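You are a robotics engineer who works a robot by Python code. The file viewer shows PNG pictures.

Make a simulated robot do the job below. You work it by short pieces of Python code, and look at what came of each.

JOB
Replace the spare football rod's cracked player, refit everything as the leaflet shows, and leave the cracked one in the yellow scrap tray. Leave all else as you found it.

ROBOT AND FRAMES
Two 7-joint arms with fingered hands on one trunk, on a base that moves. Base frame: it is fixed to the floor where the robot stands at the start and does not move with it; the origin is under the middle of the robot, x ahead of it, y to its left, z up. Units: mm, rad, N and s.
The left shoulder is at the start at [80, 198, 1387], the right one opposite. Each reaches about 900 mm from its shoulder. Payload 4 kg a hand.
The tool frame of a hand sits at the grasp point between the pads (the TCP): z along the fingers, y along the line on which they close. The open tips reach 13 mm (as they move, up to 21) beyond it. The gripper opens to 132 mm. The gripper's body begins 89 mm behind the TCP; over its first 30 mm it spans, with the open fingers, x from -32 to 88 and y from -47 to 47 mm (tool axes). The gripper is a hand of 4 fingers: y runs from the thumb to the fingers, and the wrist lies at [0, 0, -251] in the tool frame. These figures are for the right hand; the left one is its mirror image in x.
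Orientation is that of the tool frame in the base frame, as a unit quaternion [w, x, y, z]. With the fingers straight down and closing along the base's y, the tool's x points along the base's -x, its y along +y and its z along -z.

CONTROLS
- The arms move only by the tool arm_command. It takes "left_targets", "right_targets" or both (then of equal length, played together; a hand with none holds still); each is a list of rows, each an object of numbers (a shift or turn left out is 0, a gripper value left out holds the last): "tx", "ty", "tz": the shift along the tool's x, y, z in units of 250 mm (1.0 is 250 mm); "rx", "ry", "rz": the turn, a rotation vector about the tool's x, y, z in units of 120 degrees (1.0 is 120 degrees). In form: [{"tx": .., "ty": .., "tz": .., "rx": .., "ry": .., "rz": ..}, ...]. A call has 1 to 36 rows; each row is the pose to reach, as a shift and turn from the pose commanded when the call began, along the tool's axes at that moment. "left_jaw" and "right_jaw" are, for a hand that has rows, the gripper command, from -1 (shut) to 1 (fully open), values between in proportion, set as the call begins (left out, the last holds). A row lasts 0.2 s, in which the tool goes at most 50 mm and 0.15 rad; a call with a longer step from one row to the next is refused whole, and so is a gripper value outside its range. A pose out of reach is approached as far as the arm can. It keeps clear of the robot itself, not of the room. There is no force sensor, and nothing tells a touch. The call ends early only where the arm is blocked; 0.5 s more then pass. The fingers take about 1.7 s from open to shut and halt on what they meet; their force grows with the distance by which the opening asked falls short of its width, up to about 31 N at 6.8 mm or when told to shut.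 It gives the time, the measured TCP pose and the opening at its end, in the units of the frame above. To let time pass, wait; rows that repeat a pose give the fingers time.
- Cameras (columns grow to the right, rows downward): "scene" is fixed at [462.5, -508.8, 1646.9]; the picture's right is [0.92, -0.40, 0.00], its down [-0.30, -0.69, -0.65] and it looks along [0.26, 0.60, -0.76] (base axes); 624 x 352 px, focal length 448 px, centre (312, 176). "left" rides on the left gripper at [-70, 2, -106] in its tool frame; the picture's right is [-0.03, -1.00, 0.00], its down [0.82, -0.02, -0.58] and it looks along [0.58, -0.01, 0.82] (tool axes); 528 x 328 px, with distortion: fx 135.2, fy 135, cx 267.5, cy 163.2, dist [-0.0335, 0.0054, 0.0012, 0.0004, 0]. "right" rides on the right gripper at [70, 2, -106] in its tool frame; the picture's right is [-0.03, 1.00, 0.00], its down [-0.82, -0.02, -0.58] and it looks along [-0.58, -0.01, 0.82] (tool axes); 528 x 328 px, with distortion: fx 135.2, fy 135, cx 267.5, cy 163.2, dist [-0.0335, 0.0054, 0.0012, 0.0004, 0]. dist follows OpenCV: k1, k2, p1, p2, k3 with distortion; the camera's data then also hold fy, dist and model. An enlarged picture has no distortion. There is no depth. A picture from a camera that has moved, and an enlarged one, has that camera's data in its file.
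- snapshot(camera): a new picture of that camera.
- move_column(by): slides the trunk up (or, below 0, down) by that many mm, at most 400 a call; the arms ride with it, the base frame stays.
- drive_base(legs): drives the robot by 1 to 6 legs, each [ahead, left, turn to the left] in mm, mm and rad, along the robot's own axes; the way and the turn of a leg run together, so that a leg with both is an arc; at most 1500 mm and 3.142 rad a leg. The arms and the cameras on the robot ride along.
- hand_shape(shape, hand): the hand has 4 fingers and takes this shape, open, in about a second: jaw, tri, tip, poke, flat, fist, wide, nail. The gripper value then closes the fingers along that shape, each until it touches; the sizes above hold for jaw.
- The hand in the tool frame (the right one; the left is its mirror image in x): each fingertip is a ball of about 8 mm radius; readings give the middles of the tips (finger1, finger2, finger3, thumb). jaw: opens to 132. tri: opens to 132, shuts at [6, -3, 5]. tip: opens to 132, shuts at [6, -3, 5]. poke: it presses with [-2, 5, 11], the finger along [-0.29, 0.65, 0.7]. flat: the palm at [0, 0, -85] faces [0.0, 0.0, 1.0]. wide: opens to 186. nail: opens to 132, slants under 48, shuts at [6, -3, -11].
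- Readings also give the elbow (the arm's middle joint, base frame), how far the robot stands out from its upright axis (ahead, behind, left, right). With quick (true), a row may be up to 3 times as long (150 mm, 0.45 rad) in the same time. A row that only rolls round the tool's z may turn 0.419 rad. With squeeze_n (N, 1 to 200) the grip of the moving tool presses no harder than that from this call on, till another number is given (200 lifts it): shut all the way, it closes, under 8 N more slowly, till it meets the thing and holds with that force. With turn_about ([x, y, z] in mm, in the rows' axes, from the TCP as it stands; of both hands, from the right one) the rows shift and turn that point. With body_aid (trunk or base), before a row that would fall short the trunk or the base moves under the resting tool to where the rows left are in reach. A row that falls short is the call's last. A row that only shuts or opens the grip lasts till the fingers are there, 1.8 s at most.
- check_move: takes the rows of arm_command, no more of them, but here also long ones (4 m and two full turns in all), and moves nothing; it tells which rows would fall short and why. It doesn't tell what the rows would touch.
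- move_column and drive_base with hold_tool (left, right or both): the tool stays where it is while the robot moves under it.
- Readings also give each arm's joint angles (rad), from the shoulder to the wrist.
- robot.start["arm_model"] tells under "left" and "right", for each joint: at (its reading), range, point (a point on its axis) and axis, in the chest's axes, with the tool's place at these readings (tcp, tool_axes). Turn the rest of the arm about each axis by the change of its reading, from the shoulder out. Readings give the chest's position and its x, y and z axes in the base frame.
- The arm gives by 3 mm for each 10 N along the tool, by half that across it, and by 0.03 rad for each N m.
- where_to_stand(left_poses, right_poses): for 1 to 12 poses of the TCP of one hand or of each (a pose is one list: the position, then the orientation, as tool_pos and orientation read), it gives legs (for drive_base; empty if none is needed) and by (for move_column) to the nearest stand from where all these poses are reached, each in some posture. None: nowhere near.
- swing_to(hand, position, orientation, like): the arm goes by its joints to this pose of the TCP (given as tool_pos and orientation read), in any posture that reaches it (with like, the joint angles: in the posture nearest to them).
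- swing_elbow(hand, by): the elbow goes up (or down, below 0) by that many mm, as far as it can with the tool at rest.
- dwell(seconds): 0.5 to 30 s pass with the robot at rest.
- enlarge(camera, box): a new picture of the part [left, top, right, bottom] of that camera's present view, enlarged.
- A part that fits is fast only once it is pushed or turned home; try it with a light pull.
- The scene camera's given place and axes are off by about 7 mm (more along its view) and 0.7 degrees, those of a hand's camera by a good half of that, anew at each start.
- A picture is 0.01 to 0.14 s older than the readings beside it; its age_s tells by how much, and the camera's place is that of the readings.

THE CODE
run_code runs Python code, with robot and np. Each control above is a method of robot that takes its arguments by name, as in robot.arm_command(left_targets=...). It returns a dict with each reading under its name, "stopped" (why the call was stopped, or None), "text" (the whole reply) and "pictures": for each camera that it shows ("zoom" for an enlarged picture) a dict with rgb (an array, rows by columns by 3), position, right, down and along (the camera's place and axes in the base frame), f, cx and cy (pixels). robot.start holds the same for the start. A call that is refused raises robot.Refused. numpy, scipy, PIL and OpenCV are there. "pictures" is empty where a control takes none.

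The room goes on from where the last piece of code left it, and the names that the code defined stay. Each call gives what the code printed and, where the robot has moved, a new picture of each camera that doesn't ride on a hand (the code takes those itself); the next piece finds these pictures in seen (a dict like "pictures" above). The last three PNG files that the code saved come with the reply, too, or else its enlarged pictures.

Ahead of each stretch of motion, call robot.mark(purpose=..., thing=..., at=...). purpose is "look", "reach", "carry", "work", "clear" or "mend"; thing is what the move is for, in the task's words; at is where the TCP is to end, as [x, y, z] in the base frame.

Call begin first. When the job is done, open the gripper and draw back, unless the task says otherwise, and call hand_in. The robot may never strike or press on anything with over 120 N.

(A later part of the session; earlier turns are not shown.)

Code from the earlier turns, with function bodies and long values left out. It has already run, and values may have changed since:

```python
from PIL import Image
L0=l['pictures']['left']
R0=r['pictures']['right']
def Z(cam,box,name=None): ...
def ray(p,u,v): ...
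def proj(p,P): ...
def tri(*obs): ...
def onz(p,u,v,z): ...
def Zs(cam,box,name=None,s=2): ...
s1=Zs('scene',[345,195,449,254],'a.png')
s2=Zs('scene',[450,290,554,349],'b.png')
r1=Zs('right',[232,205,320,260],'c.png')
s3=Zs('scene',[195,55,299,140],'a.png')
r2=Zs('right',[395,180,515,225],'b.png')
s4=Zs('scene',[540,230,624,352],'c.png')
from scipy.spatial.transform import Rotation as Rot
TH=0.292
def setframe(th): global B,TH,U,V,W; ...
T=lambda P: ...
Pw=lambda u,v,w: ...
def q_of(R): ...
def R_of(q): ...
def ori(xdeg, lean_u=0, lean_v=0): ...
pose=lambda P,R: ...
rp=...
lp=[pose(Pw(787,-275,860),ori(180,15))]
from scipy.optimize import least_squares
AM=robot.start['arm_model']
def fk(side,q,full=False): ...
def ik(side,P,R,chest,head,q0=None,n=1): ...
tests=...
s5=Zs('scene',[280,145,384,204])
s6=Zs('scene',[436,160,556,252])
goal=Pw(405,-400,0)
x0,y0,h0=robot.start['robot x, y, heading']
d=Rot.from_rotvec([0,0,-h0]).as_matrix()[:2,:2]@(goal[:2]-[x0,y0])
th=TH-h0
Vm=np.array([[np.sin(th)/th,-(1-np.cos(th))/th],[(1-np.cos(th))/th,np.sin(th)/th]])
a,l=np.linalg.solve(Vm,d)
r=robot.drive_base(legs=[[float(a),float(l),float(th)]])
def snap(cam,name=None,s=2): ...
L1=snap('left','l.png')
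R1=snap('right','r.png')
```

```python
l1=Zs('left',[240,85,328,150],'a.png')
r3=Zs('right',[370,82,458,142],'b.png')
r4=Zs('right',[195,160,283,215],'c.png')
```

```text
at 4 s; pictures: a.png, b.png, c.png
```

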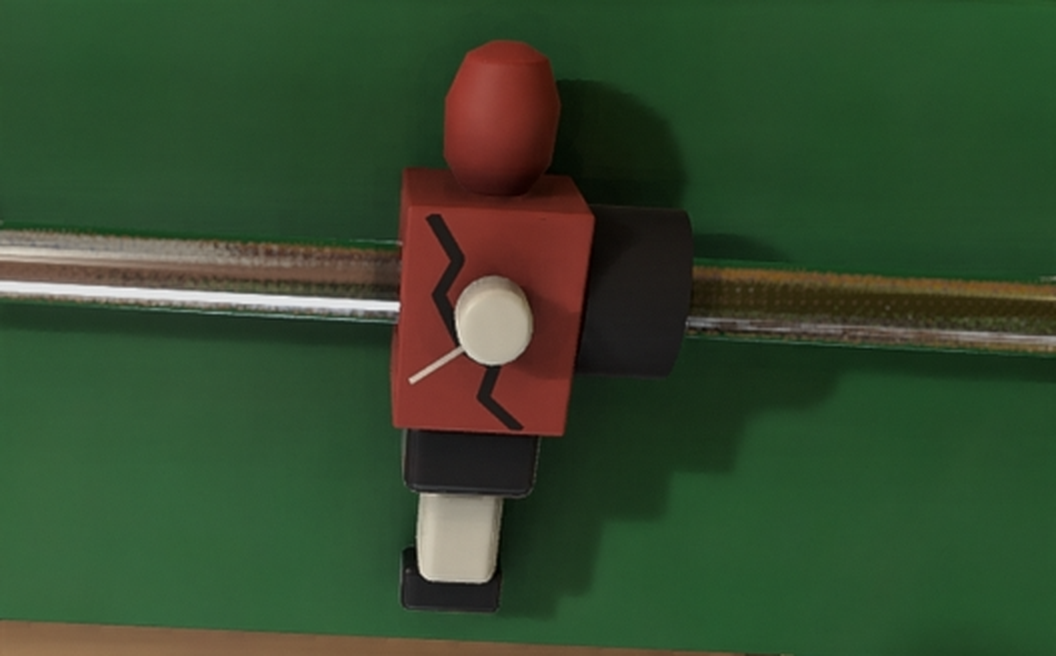

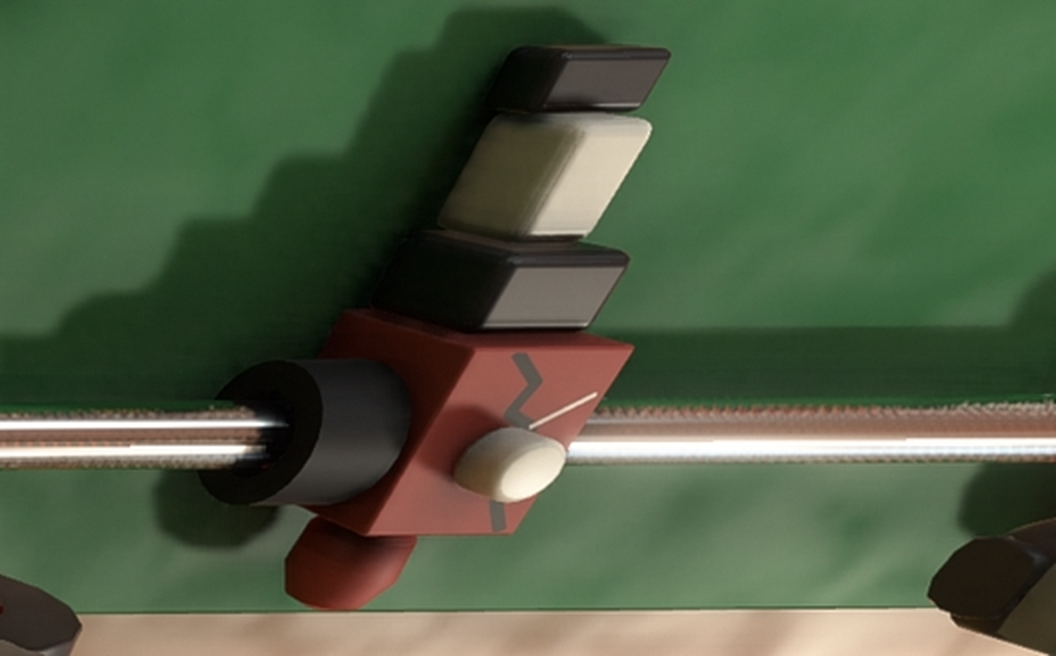

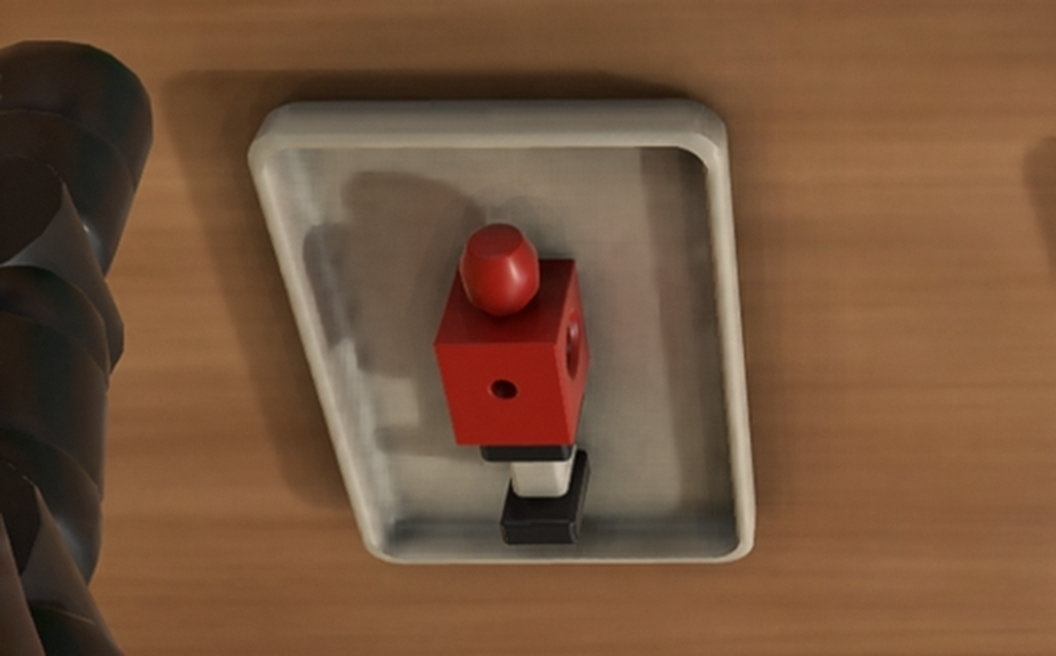

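```python
l2=Zs('left',[385,92,473,147],'a.png')
r5=Zs('right',[235,93,323,148],'b.png')
r6=Zs('right',[440,82,528,142],'c.png')
```

```text
at 4 s; pictures: a.png, b.png, c.png
```

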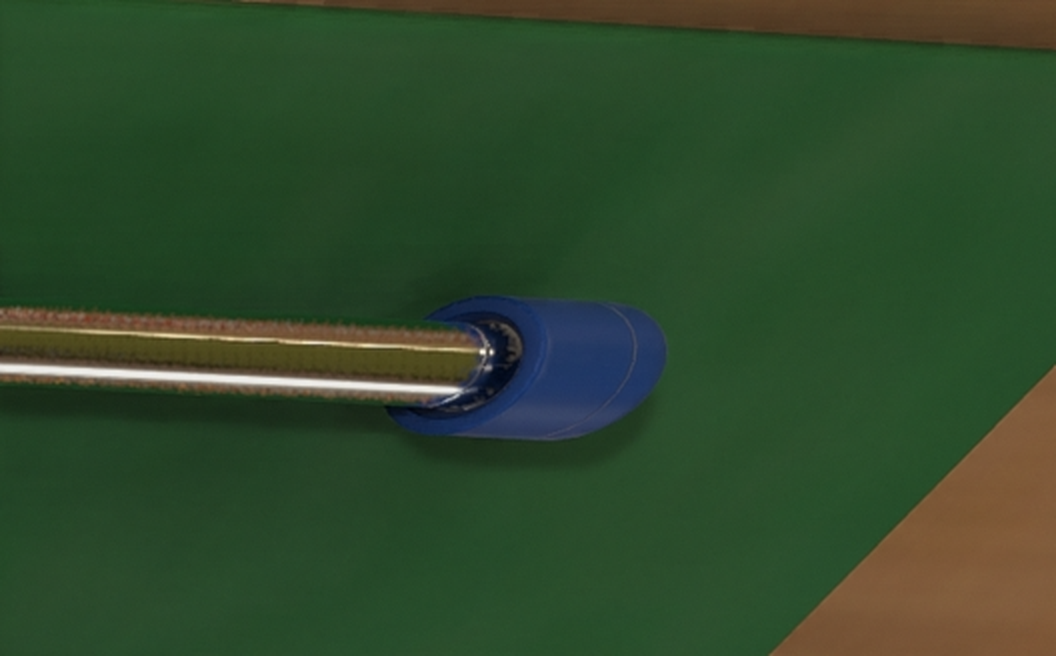

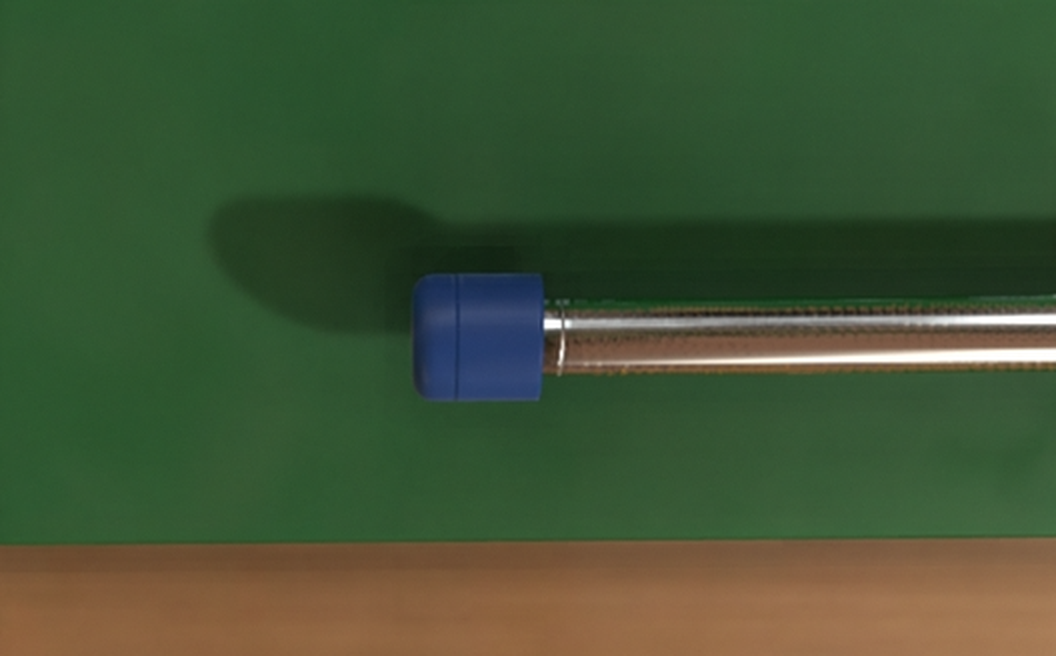

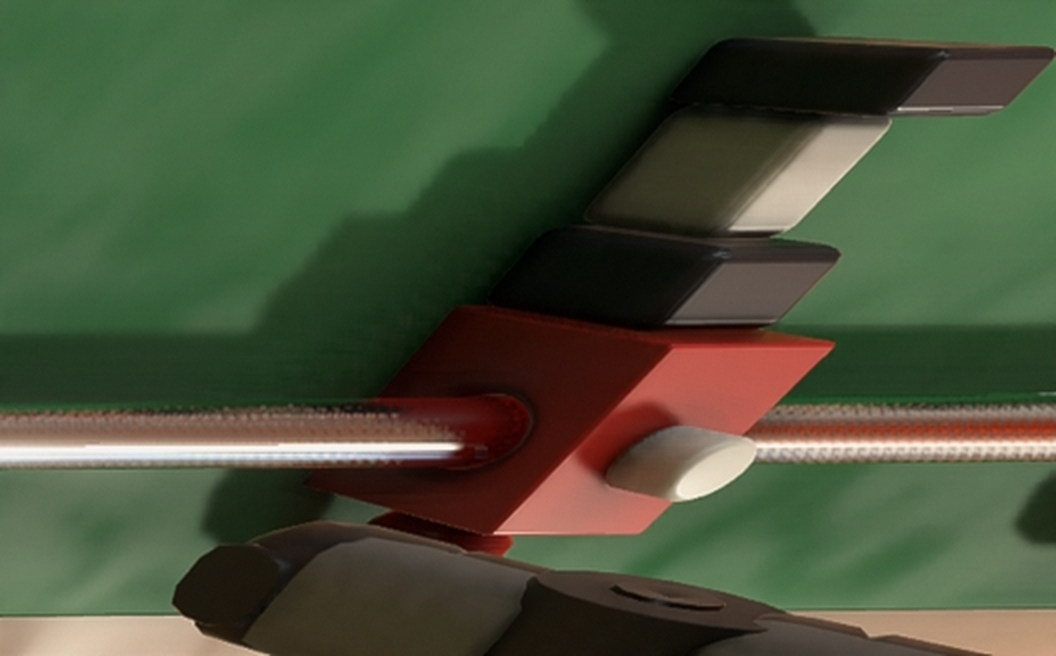

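```python
l3=Zs('left',[425,88,513,195],'a.png')
r7=Zs('right',[90,0,290,145],'b.png')
l4=Zs('left',[40,70,215,150],'c.png')
```

```text
at 4 s; pictures: a.png, b.png, c.png
```

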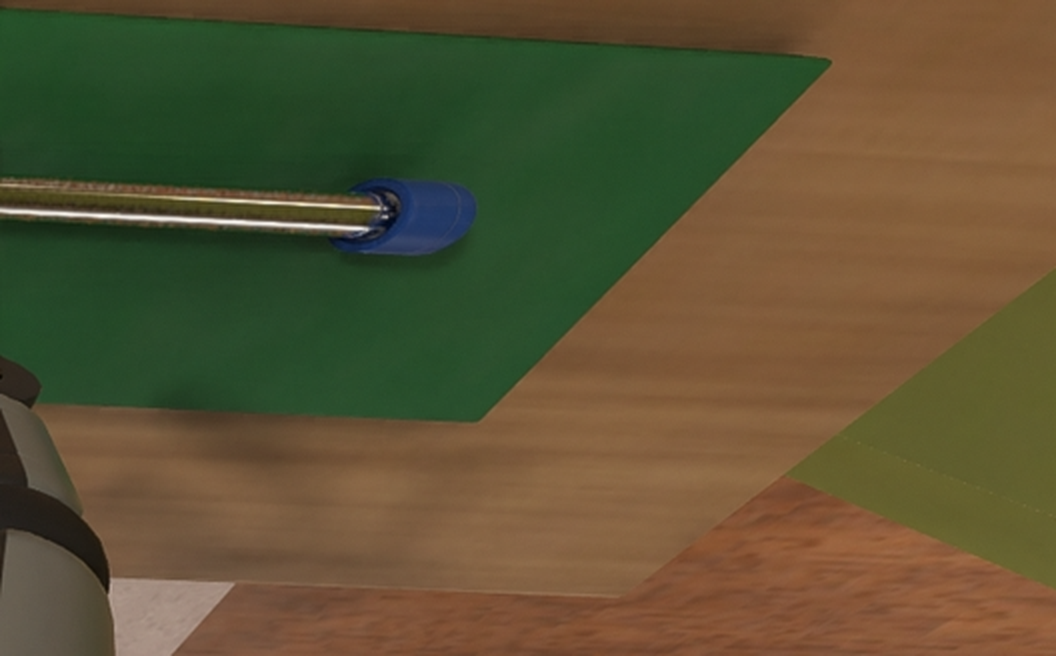

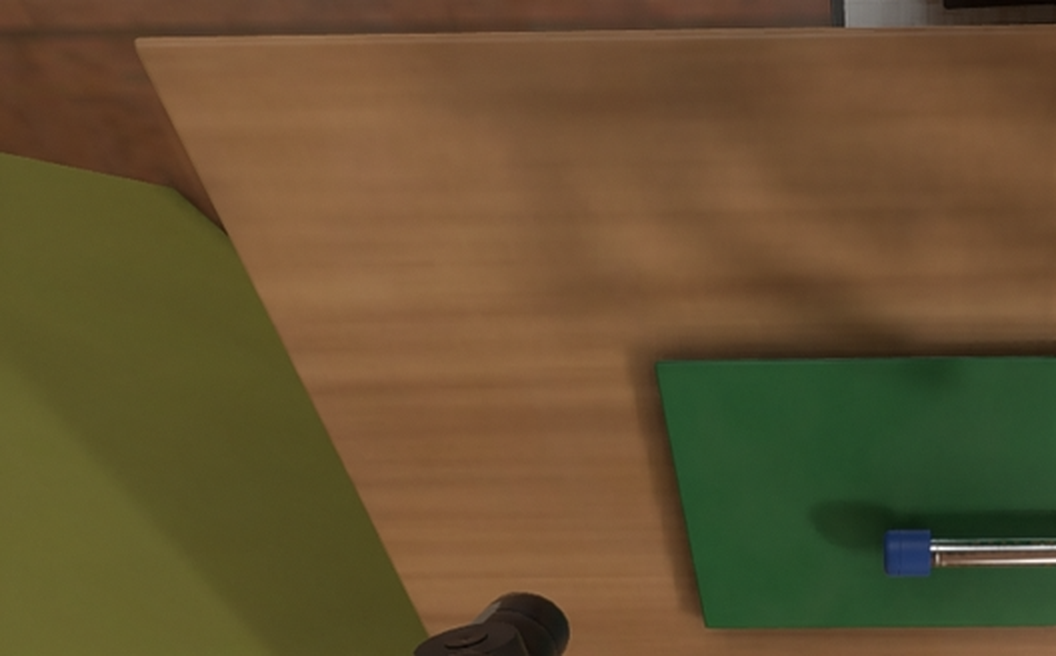

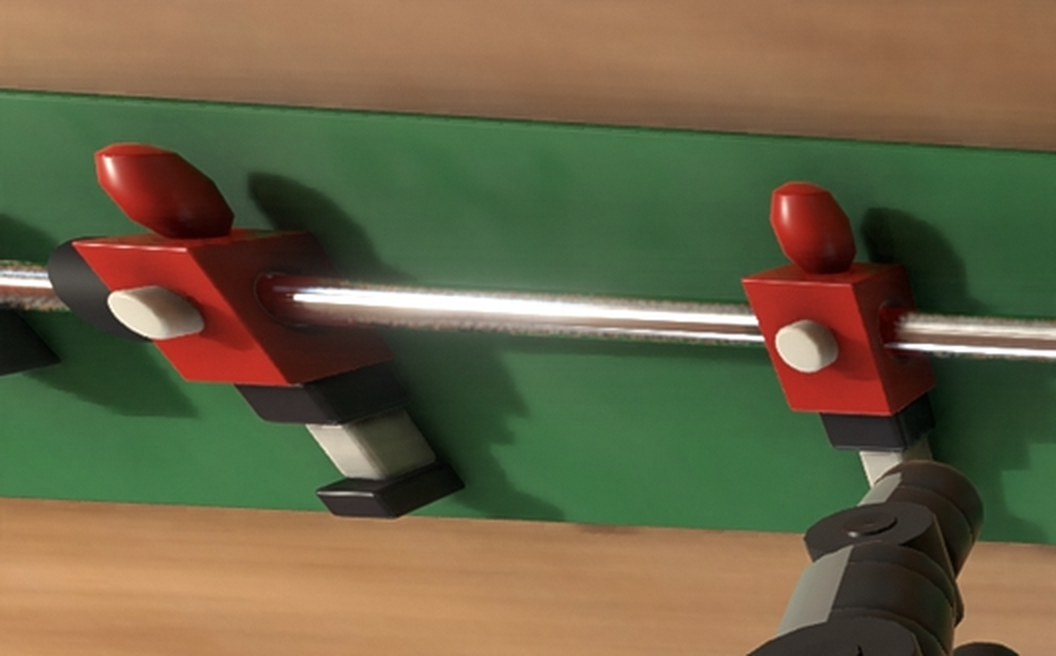

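```python
Image.fromarray(s5['rgb']).save('a.png');Image.fromarray(s6['rgb']).save('b.png')
r8=Zs('right',[285,140,440,225],'c.png')
```

```text
at 4 s; pictures: a.png, b.png, c.png
```

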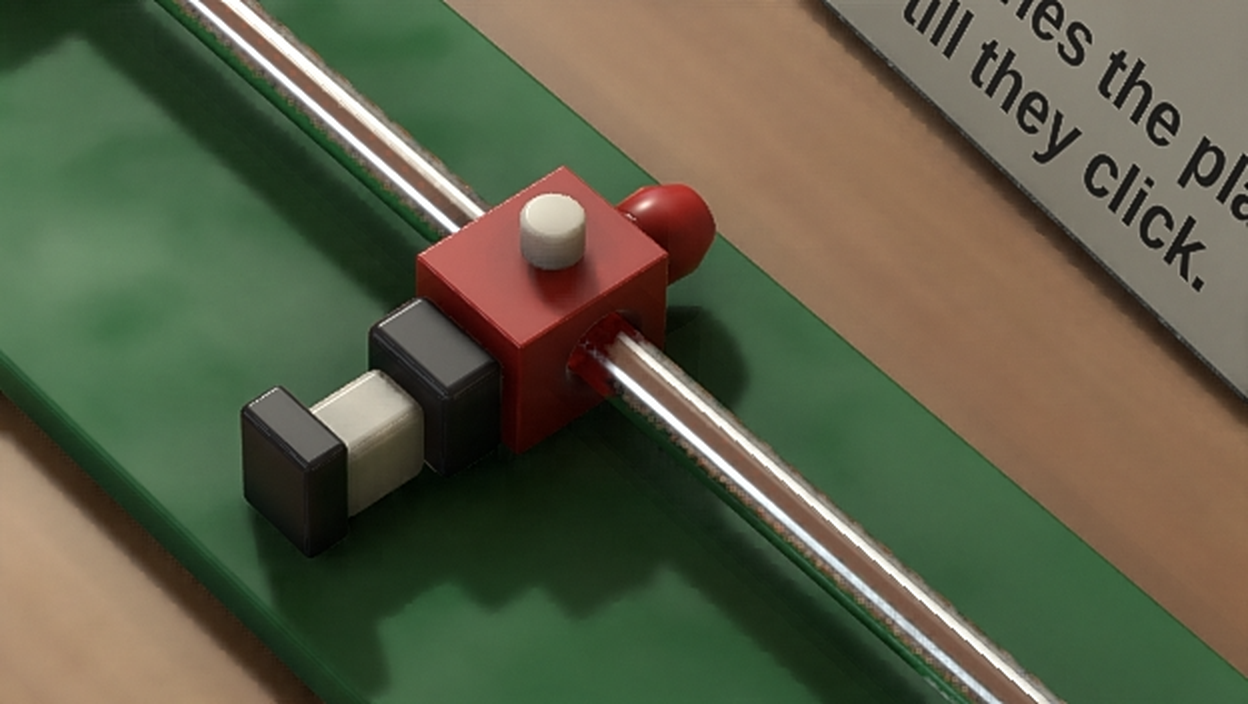

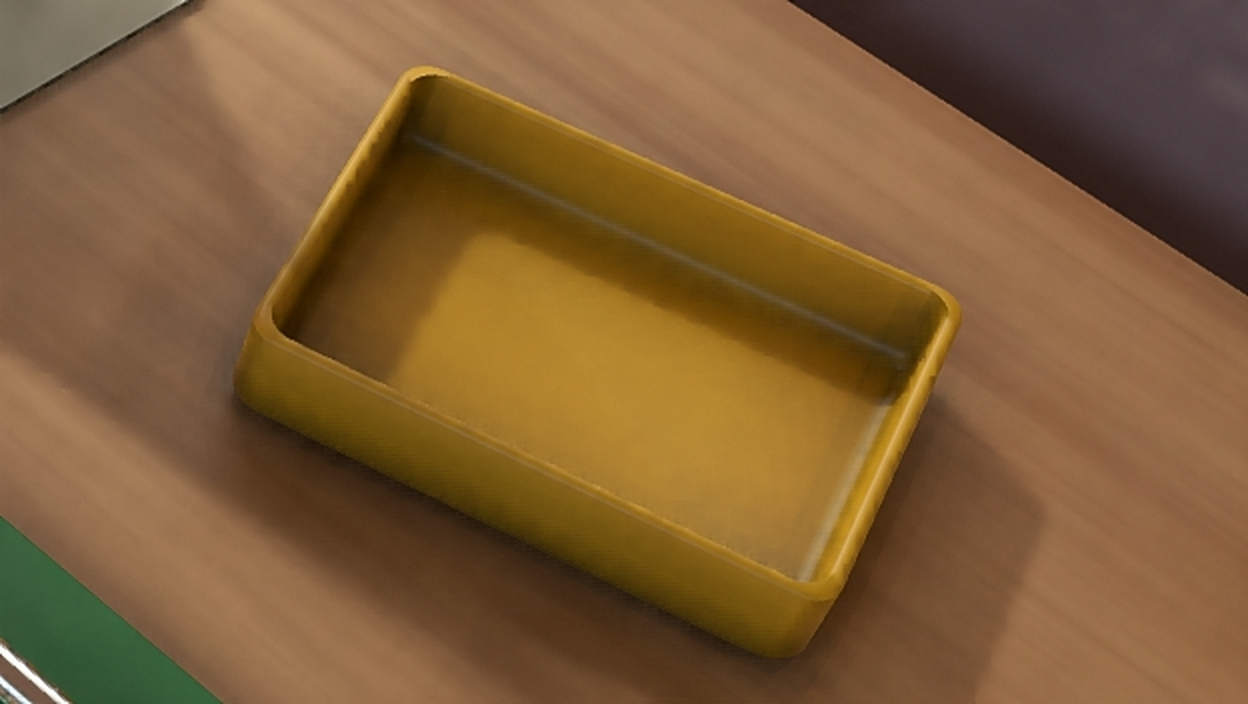

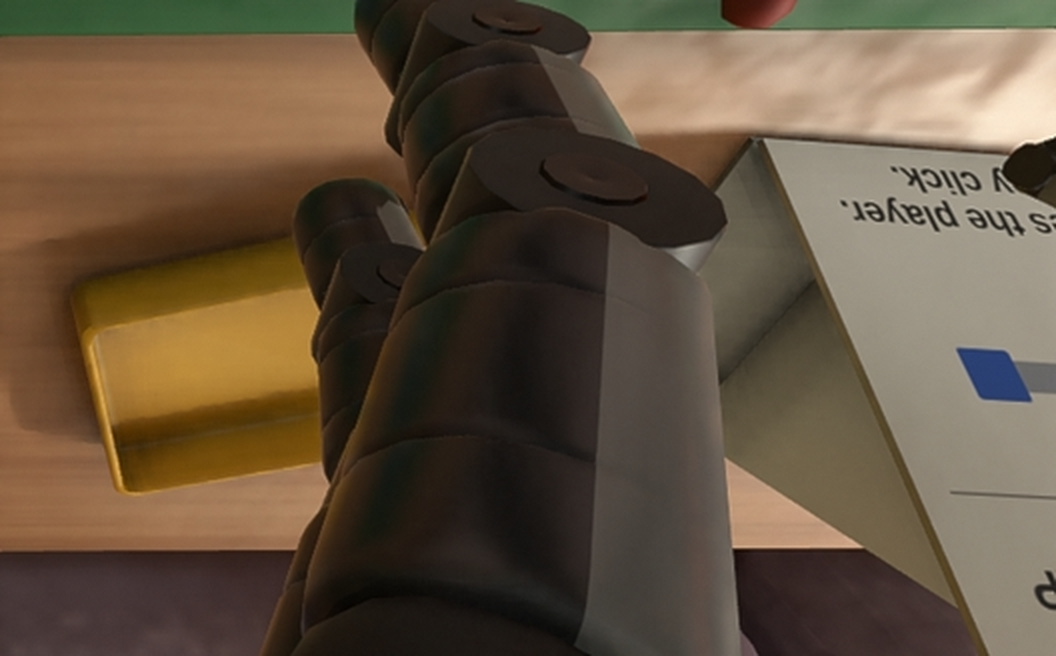

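```python
OBS=[]
def add(cam,p,**pts):
    for n,uv in pts.items(): OBS.append((cam,p,n,uv))
add('scene',s1,A=(580,245),Bc=(455,138),C=(430,357),D=(302,247),pin=(457,207))
add('right',r1,A=(871,358),Bc=(959,345),C=(850,289),D=(945,275),pin=(915,351),cap=(137,410))
add('left',l1,A=(594,215),Bc=(407,205),C=(565,435),D=(395,427),pin=(494,325))
add('right',r3,A=(368,534),Bc=(511,533),C=(474,346),D=(634,345),pin=(531,472))
add('scene',s2,cap=(578,366));add('right',r5,cap=(478,337))
add('scene',s5,A2=(668,254),B2=(563,166),C2=(520,346),D2=(417,257),pin2=(553,215))
add('right',r6,A2=(493,533),B2=(643,533),C2=(673,346),D2=(835,343),pin2=(716,470))
add('left',l4,A2=(852,283),B2=(743,279),C2=(893,414),D2=(791,409),pin2=(799,346),A1=(190,251),B1=(73,241),C1=(289,385),D1=(187,380),pin1=(135,313))
add('scene',s3,A1=(961,583),B1=(898,532),C1=(861,637),D1=(800,586),pin1=(884,557))
add('right',r2,A1=(86,461),B1=(160,452),C1=(107,407),D1=(188,398),pin1=(150,452))
add('left',l3,mF=(481,421),mB=(831,63),tF=(625,594));add('right',r7,mF=(657,363),mB=(706,627),tF=(135,42))
add('scene',s4,hole=(1231,355),nA=(1145,357),nB=(1215,286));add('right',r4,hole=(502,389),nA=(557,344),nB=(571,445))
CAL={c:np.zeros(6) for c in('scene','left','right')}
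def corr(p,cam,c=None,dv=None):
    c=CAL[cam] if c is None else c
    Rc=np.c_[p['right'],p['down'],p['along']];q=dict(p)
    pos=p['position']+Rc@c[:3];Rn=Rc@Rot.from_rotvec(c[3:]).as_matrix()
    if dv is not None: pos=pos+dv[:3];Rn=Rot.from_rotvec(dv[3:]).as_matrix()@Rn
    q['position']=pos;q['right'],q['down'],q['along']=Rn.T;return q
vkey=lambda cam,p:(cam,)+tuple(np.round(p['position'],1))
def BA(extra=None,verbose=True,sp=0.7,sr=0.002):
    global CAL,PTS,DV
    names=sorted({o[2] for o in OBS});views=sorted({vkey(o[0],o[1]) for o in OBS if o[0]!='scene'})
    x0=[np.zeros(18),np.zeros(6*len(views))]
    for n in names:
        ob=[(o[1],)+tuple(o[3]) for o in OBS if o[2]==n]
        x0.append(tri(*ob)[0] if len(ob)>1 else onz(*ob[0],840))
    x0=np.concatenate(x0);cams=['scene','left','right'];nv=len(views)
    def un(x):
        cal={c:x[6*i:6*i+6]*[1,1,1,1e-3,1e-3,1e-3] for i,c in enumerate(cams)}
        dv={k:x[18+6*i:24+6*i]*[1,1,1,1e-3,1e-3,1e-3] for i,k in enumerate(views)}
        return cal,dv,{n:x[18+6*nv+3*i:21+6*nv+3*i] for i,n in enumerate(names)}
    def f(x,raw=False):
        cal,dv,P=un(x);r=[];cache={}
        for cam,p,n,uv in OBS:
            if id(p) not in cache: cache[id(p)]=corr(p,cam,cal[cam],dv.get(vkey(cam,p)))
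            r.append((proj(cache[id(p)],P[n])-uv)/2.0)
        if raw: return r
        r+= [cal['scene']/[5,5,7,.008,.008,.008],cal['left']/[2.5,2.5,3,.0045,.0045,.0045],cal['right']/[2.5,2.5,3,.0045,.0045,.0045]]
        r+=[d/[sp,sp,sp,sr,sr,sr] for d in dv.values()]
        if extra: r.append(extra(P,cal))
        return np.concatenate(r)
    s=least_squares(f,x0,loss='soft_l1',f_scale=2);CAL,DV,PTS=un(s.x)
    if verbose:
        for c in cams: print(c,CAL[c][:3].round(1),np.degrees(CAL[c][3:]).round(2))
        for k,d in DV.items(): print(k[0],np.array(k[1:]),d[:3].round(1),np.degrees(d[3:]).round(2))
        print('big',[(o[0],o[2],(2*e).round(0).tolist()) for o,e in zip(OBS,f(s.x,True)) if np.linalg.norm(e)>2])
        for n in names: print(n,T(PTS[n]))
def ex(P,cal): return np.array([P['pin1'][2]-P['pin2'][2],P['mF'][2]-P['mB'][2],P['A2'][2]-P['C2'][2],P['A1'][2]-P['A2'][2]])/0.3
BA(ex)
```

```text
scene [-3.   4.5  7.8] [ 0.35 -0.49 -0.29]
left [-1.2 -0.  -4. ] [ 0.13  0.1  -0.15]
right [-1.3 -1.2 -0.2] [ 0.12 -0.3  -0.07]
left [8.7230e+02 8.0000e-01 1.0984e+03] [0.1 0.1 0.1] [ 0.01 -0.02  0.04]
right [ 269.5 -190.4 1146.4] [0.1 0.1 0.3] [-0.01 -0.03  0.01]
right [ 818.  -363.6 1146.6] [-0.1 -0.2 -0.3] [-0.06  0.04 -0.03]
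big [('right', 'Bc', [0.0, -5.0]), ('right', 'C', [2.0, 10.0]), ('right', 'D', [-0.0, 8.0]), ('right', 'A1', [-5.0, -1.0]), ('scene', 'nA', [1.0, -5.0])]
A [ 788.9 -290.3  861.8]
A1 [789.   80.1 861.4]
A2 [ 789.2 -105.   861.3]
B1 [789.8 110.6 861.6]
B2 [789.1 -73.9 861.3]
Bc [ 789.2 -259.   861.2]
C [ 750.5 -290.5  861. ]
C1 [751.3  81.5 860.3]
C2 [ 751.3 -105.1  861.2]
D [ 750.5 -258.7  860.5]
D1 [751.3 111.1 861.1]
D2 [751.2 -73.5 860.8]
cap [ 771.2 -571.1  848.6]
hole [ 992.4 -686.1  856. ]
mB [ 820.2 -690.   827.5]
mF [ 687.8 -689.2  827.5]
nA [ 963.7 -666.8  866.4]
nB [1012.9 -670.4  856.8]
pin [ 772.5 -274.3  870.6]
pin1 [773.4  96.2 870.5]
pin2 [772.9 -88.9 870.6]
tF [ 582.2 -873.3  811.5]
at 4 s; pictures: none, as the robot has not moved
```

```python
setframe(0.289)
for n in ('pin','pin2','pin1','cap','mF','mB'): print(n,T(PTS[n]))
robot.mark(purpose='reach',thing='cap on the football rod',at=[float(x) for x in PTS['cap']])
r=robot.hand_shape(shape='tri',hand='right');last=r;print(r['text'])
R2=snap('right','r.png');L2=snap('left','l.png')
```

```text
pin [ 773.3 -272.   870.6]
pin2 [773.1 -86.6 870.6]
pin1 [773.1  98.5 870.5]
cap [ 772.9 -568.8  848.6]
mF [ 689.9 -687.1  827.5]
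mB [ 822.3 -687.5  827.5]
t: 4.7
left_tool_pos: [805.5, -22.6, 993.2]
left_orientation: [0.0, -0.153, 0.988, 0.0]
left_width: 131.9
left_shape: jaw
left_fingertips: [[-18.2, 74.5, 4.8], [17.3, 74.1, 5.2], [18.2, -74.3, 4.7], [-18.4, -74.5, 5.3]]
left_joint angles: [-0.206, -0.829, 1.391, 1.442, 2.016, 2.674, -2.491]
left_elbow: [516.0, -50.3, 1151.7]
right_tool_pos: [881.7, -345.2, 1040.7]
right_orientation: [-0.001, -0.153, 0.988, 0.0]
right_width: 131.6
right_shape: tri
right_fingertips: [[18.4, 73.7, 4.9], [-18.7, 74.5, 5.5], [-18.2, -73.9, 4.9], [17.4, -74.5, 5.5]]
right_joint angles: [-0.023, -1.066, 1.611, 1.515, 1.847, 2.861, 0.298]
right_elbow: [610.1, -438.3, 1179.7]
trunk travel left (down, up): [-796.0, 44.0]
robot x, y, heading: [502.5, -262.7, 0.314]
stands out: [457.0, 275.0, 286.0, 275.0]
chest position: [504.7, -264.6, 1385.4]
chest axes: [[0.9525, 0.3047, -0.0007], [-0.3047, 0.9525, 0.0001], [0.0007, 0.0001, 1.0]]
at 5 s; pictures: scene, r.png, l.png
```

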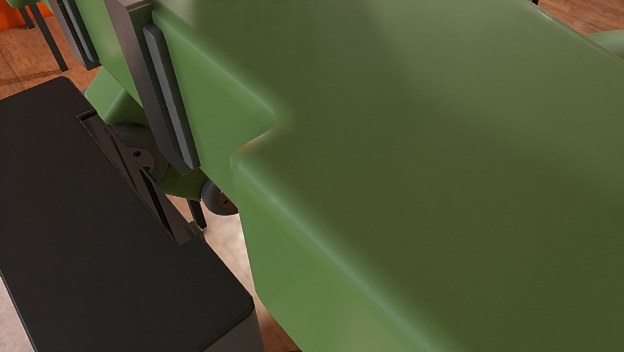

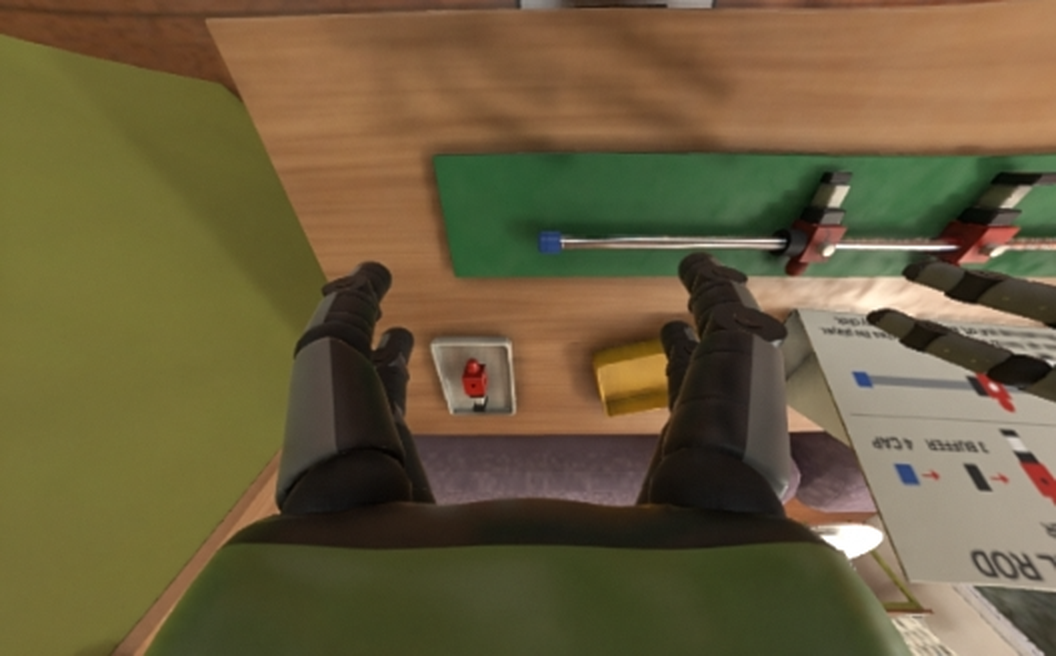

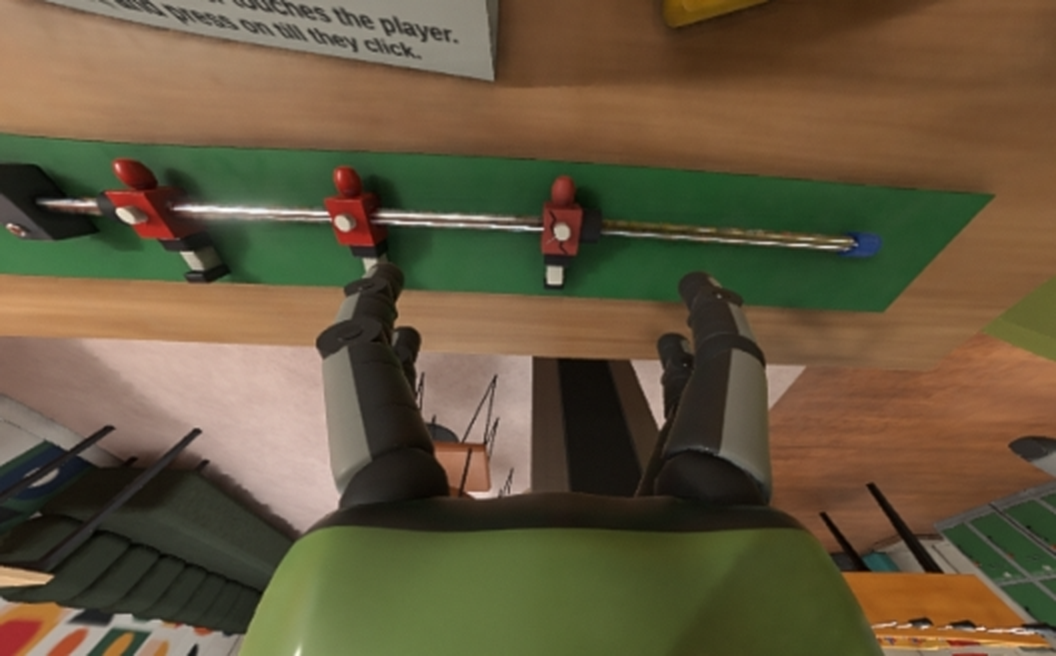

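```python
from scipy.spatial.transform import Slerp
MOUNT={}
for s,p in (('left',L0),('right',R0)):
    R=R_of(robot.start[s+'_orientation']);MOUNT[s]=(np.array([-70 if s=='left' else 70,2,-106.]),R.T@np.c_[p['right'],p['down'],p['along']])
    print(s,R.T@(p['position']-robot.start[s+'_tool_pos']),MOUNT[s][1].round(4).tolist())
for s,p in (('left',L2),('right',R2)):
    R=R_of(last[s+'_orientation']);print(s,R.T@(p['position']-last[s+'_tool_pos']),(R.T@np.c_[p['right'],p['down'],p['along']]).round(4).tolist())
    C=np.array(last['chest axes']).T;P,Rr=fk(s,last[s+'_joint angles']);print(' fk',C@P+last['chest position'],last[s+'_tool_pos'])
for s,p in (('left',L1),('right',R1),('left',L2),('right',R2)): print(s,p['position'],p['along'])
print(l1['position'],r3['position'],r8['position'])
```

```text
left [ -70.     3.2 -105.9] [[-0.0244, 0.8157, 0.5779], [-0.9997, -0.0194, -0.0146], [-0.0007, -0.5781, 0.816]]
right [  68.4           1.38679701 -106.6029868 ] [[-0.0253, -0.8159, -0.5776], [0.9997, -0.0211, -0.014], [-0.0007, -0.5778, 0.8162]]
left [ -69.82588317    2.49720635 -104.7       ] [[-0.0263, 0.8145, 0.5794], [-0.9997, -0.0207, -0.0162], [-0.0012, -0.5797, 0.8149]]
 fk [806.53830599 -22.61947661 993.2682397 ] [805.5, -22.6, 993.2]
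right [  68.86224556    1.5690522  -106.86360097] [[-0.0231, -0.8164, -0.5769], [0.9997, -0.0185, -0.0138], [0.0006, -0.577, 0.8167]]
 fk [ 882.96163824 -344.37236676 1039.6384783 ] [881.7, -345.2, 1040.7]
left [8.7230e+02 8.0000e-01 1.0984e+03] [-0.5469 -0.1899 -0.8154]
right [ 818.  -363.6 1146.6] [ 0.5522  0.1629 -0.8176]
left [8.7130e+02 9.0000e-01 1.0979e+03] [-0.5474 -0.1907 -0.8149]
right [ 815.8 -364.5 1147.7] [ 0.5524  0.1611 -0.8178]
[8.7230e+02 8.0000e-01 1.0984e+03] [ 818.  -363.6 1146.6] [ 818.  -363.6 1146.6]
at 5 s; pictures: none, as the robot has not moved
```

```python
CMD={'right':[np.array([882.7,-344.9,1040.2]),Rot.from_rotvec([0,0,.3085]).as_matrix()@np.diag([-1.,1,-1])],
     'left':[np.array([806.1,-22.7,993.0]),Rot.from_rotvec([0,0,.3085]).as_matrix()@np.diag([-1.,1,-1])]}
def path(side,wps,step=35,rstep=0.13,ease=True):
    # wps: list of (P,R[,step]); returns list of absolute poses
    P0,R0_=CMD[side];out=[]
    for i,w in enumerate(wps):
        P1=np.array(w[0],float);R1_=R0_ if w[1] is None else w[1];st=w[2] if len(w)>2 else step
        rv=Rot.from_matrix(R0_.T@R1_).as_rotvec()
        n=max(1,int(np.ceil(max(np.linalg.norm(P1-P0)/st,np.linalg.norm(rv)/rstep)-1e-6)))
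        for k in range(1,n+1): out.append((P0+(P1-P0)*k/n,R0_@Rot.from_rotvec(rv*k/n).as_matrix()))
        P0,R0_=P1,R1_
    return out
def rows(side,ps):
    P0,R0_=CMD[side];o=[]
    for P,R in ps:
        t=R0_.T@(P-P0)/250;rv=Rot.from_matrix(R0_.T@R).as_rotvec()/np.radians(120)
        o.append(dict(zip(('tx','ty','tz','rx','ry','rz'),[float(x) for x in np.r_[t,rv]])))
    return o
jw=lambda mm:float(np.clip(mm/132*2-1,-1,1))
def meas(side,r=None):
    r=r or last;return np.array(r[side+'_tool_pos']),R_of(r[side+'_orientation'])
def report(side,r=None):
    r=r or last;P,R=meas(side,r);C=np.array(r['chest axes']).T;Pf=C@fk(side,r[side+'_joint angles'])[0]+r['chest position']
    print(side,'cmd',T(CMD[side][0]),'meas-cmd',T(P-CMD[side][0]),'fk-cmd',T(Pf-CMD[side][0]),'rot',np.degrees(B.T@Rot.from_matrix(R@CMD[side][1].T).as_rotvec()).round(2),'w',r[side+'_width'],'stopped',r['stopped'])
    print('   tips',r[side+'_fingertips'],'q',r[side+'_joint angles'],'chestz',r['chest position'][2])
def play(ps,jaw=None,check=False,**kw):
    # ps: dict side-> list of poses
    global last
    n=max(len(v) for v in ps.values());a={}
    for s,v in ps.items():
        v=v+[v[-1]]*(n-len(v));a[s+'_targets']=rows(s,v)
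    if check: print(robot.check_move(**a)['text']);return
    for s,j in (jaw or {}).items(): a[s+'_jaw']=j
    last=robot.arm_command(**a,**kw)
    for s,v in ps.items(): CMD[s]=[v[-1][0].copy(),v[-1][1].copy()];report(s)
    ex_=[l for l in last['text'].split('\n') if not l.startswith(('left_','right_','chest','stands','robot x','trunk travel'))];print(ex_)
    return last
def go(side,wps,jaw=None,check=False,step=35,rstep=0.13,**kw):
    return play({side:path(side,wps,step,rstep)},None if jaw is None else {side:jaw},check,**kw)
def tips(side,r=None):
    r=r or last;P,R=CMD[side];return [T(P+R@np.array(t)) for t in r[side+'_fingertips']]
last=robot.move_column(by=-70);print(last['chest position'])
for s in CMD: CMD[s][0][2]-=70;report(s)
go('right',[(Pw(773,-574,900),ori(90))],check=True)
```

```text
[503.4, -264.5, 1318.5]
right cmd [ 747.8 -582.2  970.2] meas-cmd [-0.7  0.3  1. ] fk-cmd [-1.1  0.4 -0.2] rot [ 0.02  0.11 -0.07] w 131.6 stopped None
   tips [[18.4, 73.7, 4.9], [-18.7, 74.5, 5.5], [-18.2, -73.9, 4.9], [17.4, -74.5, 5.5]] q [-0.023, -1.047, 1.58, 1.532, 1.827, 2.88, 0.279] chestz 1318.5
left cmd [ 766.2 -251.5  923. ] meas-cmd [-0.4  0.4  0.8] fk-cmd [-1.2  0.8 -0.5] rot [ 0.    0.   -0.07] w 131.9 stopped None
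   tips [[-18.2, 74.5, 4.8], [17.3, 74.1, 5.2], [18.2, -74.3, 4.7], [-18.4, -74.5, 5.3]] q [-0.206, -0.81, 1.356, 1.459, 2.007, 2.683, -2.499] chestz 1318.5
every row is in reach
right fingertips at the last pose, as now bent (base frame): [[969.0, -292.0, 895.0], [980.0, -326.0, 895.0], [838.0, -369.0, 895.0], [828.0, -334.0, 895.0]]
at 6 s; pictures: scene
```

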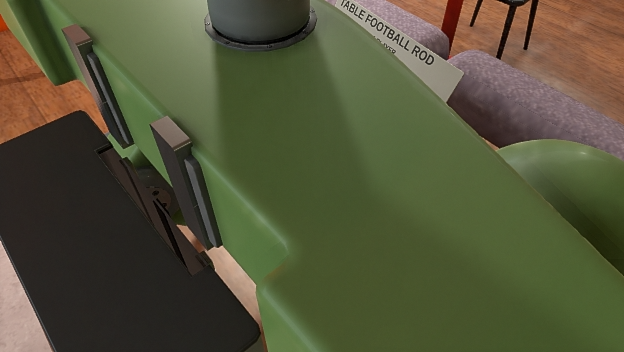

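```python
def ZP(cam,P,half=44,name=None,s=2,p=None):
    # zoom about a world point
    p=p or robot.snapshot(camera=cam)['pictures'][cam]
    u,v=proj(corr(p,cam),P);hh=half*328/528
    u=np.clip(u,half,528-half);v=np.clip(v,hh,328-hh)
    return Zs(cam,[int(round(u-half)),int(round(v-hh)),int(round(u+half)),int(round(v+hh))],name,s)
l5=ZP('left',PTS['pin']-[10,0,10],50,'a.png')
r9=ZP('right',PTS['cap'],44);r10=ZP('right',PTS['pin']-[10,0,10],50);r11=ZP('right',PTS['hole'],44);r12=ZP('right',Pw(760,-650,827),90)
go('right',[(Pw(773,-574,895),ori(90))],jaw=jw(42))
print(tips('right'))
R3=snap('right','r.png');L3=snap('left','l.png')
```

```text
right cmd [ 773. -574.  895.] meas-cmd [-1.3  1.   1. ] fk-cmd [-1.9  0.9  0.1] rot [0.05 0.32 0.02] w 41.7 stopped None
   tips [[18.7, 29.4, 4.6], [-18.0, 29.1, 5.0], [-17.9, -29.3, 4.9], [17.9, -28.9, 5.1]] q [-0.051, -0.602, 0.951, 1.712, 1.826, 2.88, 1.897] chestz 1318.5
['t: 9.7', "right joints allow a turn about the tool's z of: [1.047, -5.411]"]
[array([ 802.4, -555.3,  890.4]), array([ 802.1, -592. ,  890. ]), array([ 743.7, -591.9,  890.1]), array([ 744.1, -556.1,  889.9])]
at 10 s; pictures: scene, a.png, r.png, l.png
```

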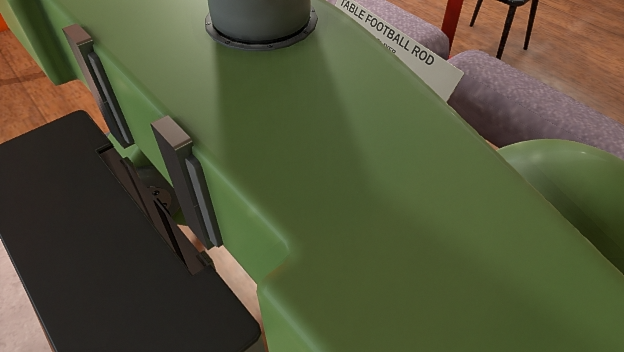

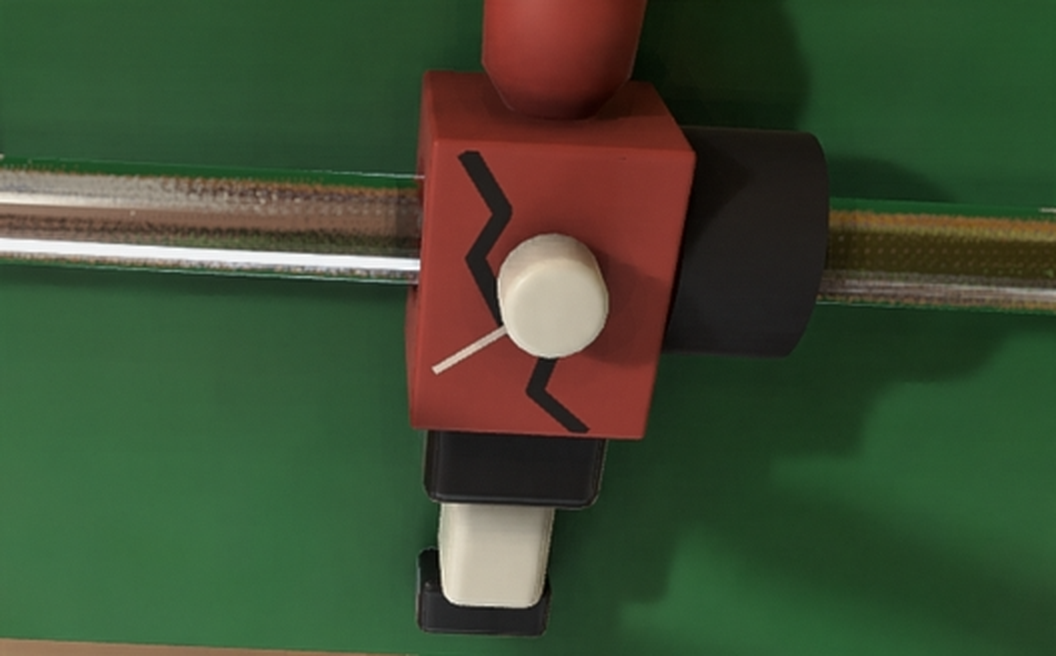

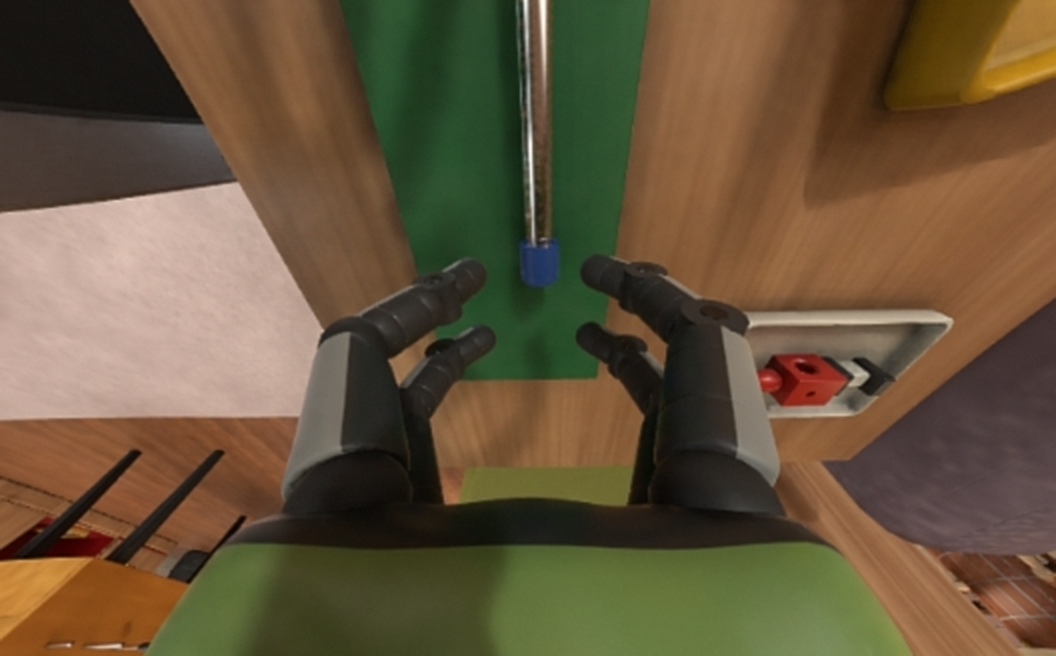

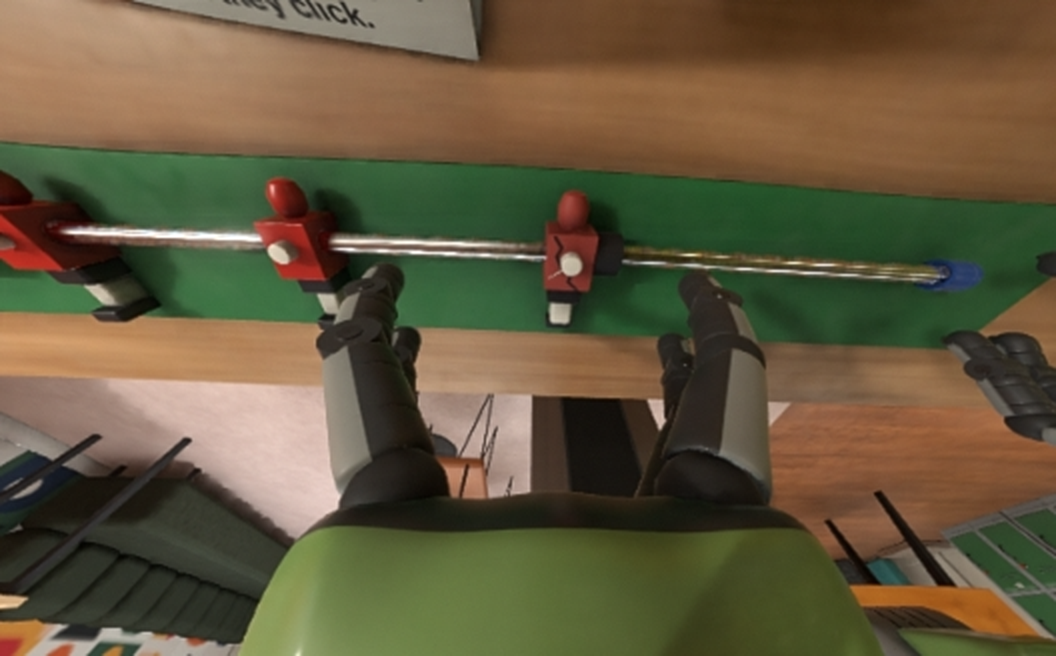

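```python
r13=Zs('right',[218,112,318,174],'a.png')
r14=Zs('right',[205,150,315,218],'b.png')
r15=Zs('right',[370,150,480,218],'c.png')
```

```text
at 10 s; pictures: a.png, b.png, c.png
```

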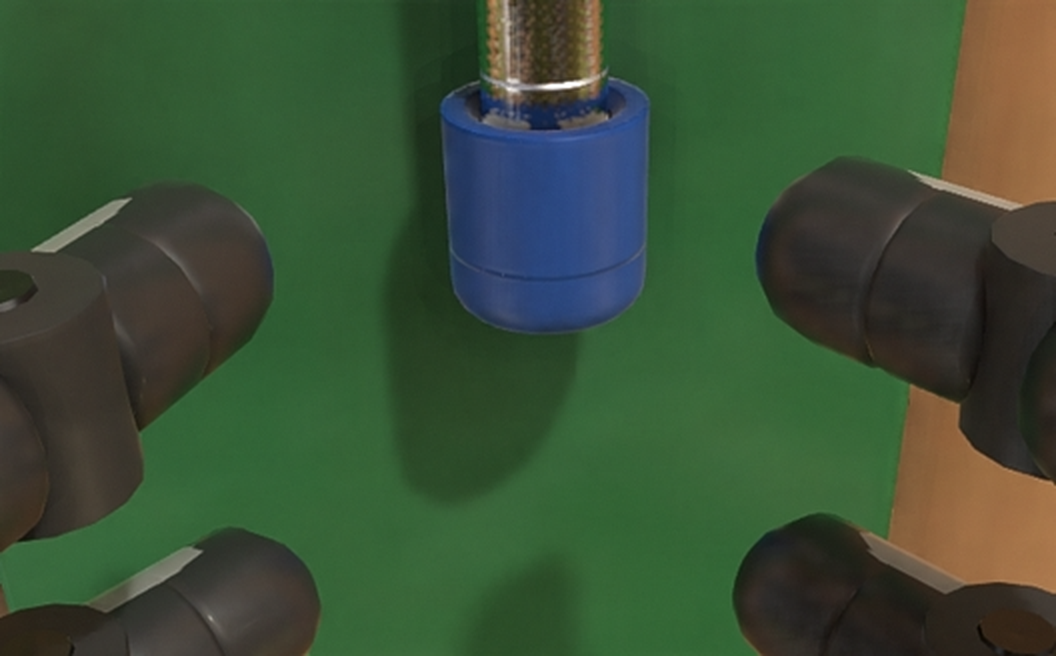

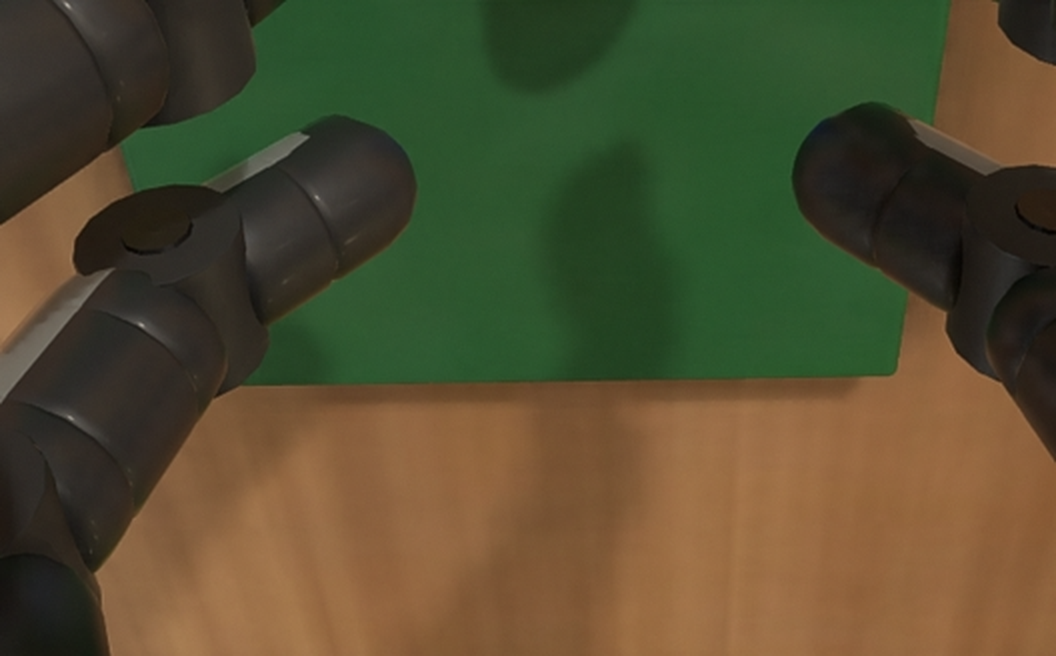

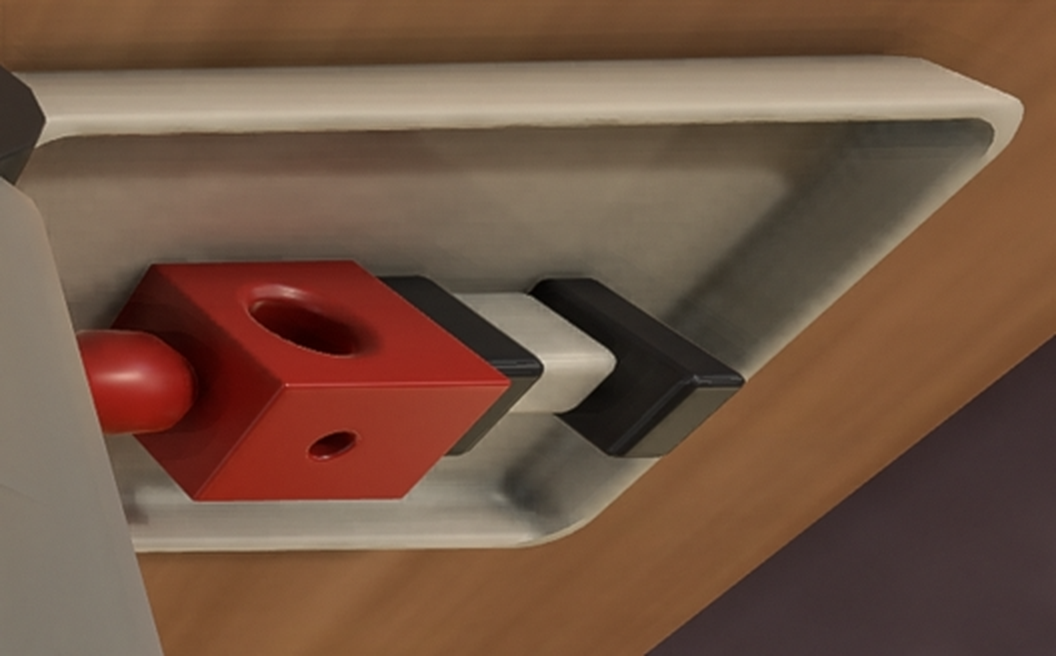

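```python
Image.fromarray(r9['rgb']).save('a.png');Image.fromarray(r10['rgb']).save('b.png');Image.fromarray(r12['rgb']).save('c.png')
```

```text
at 10 s; pictures: a.png, b.png, c.png
```

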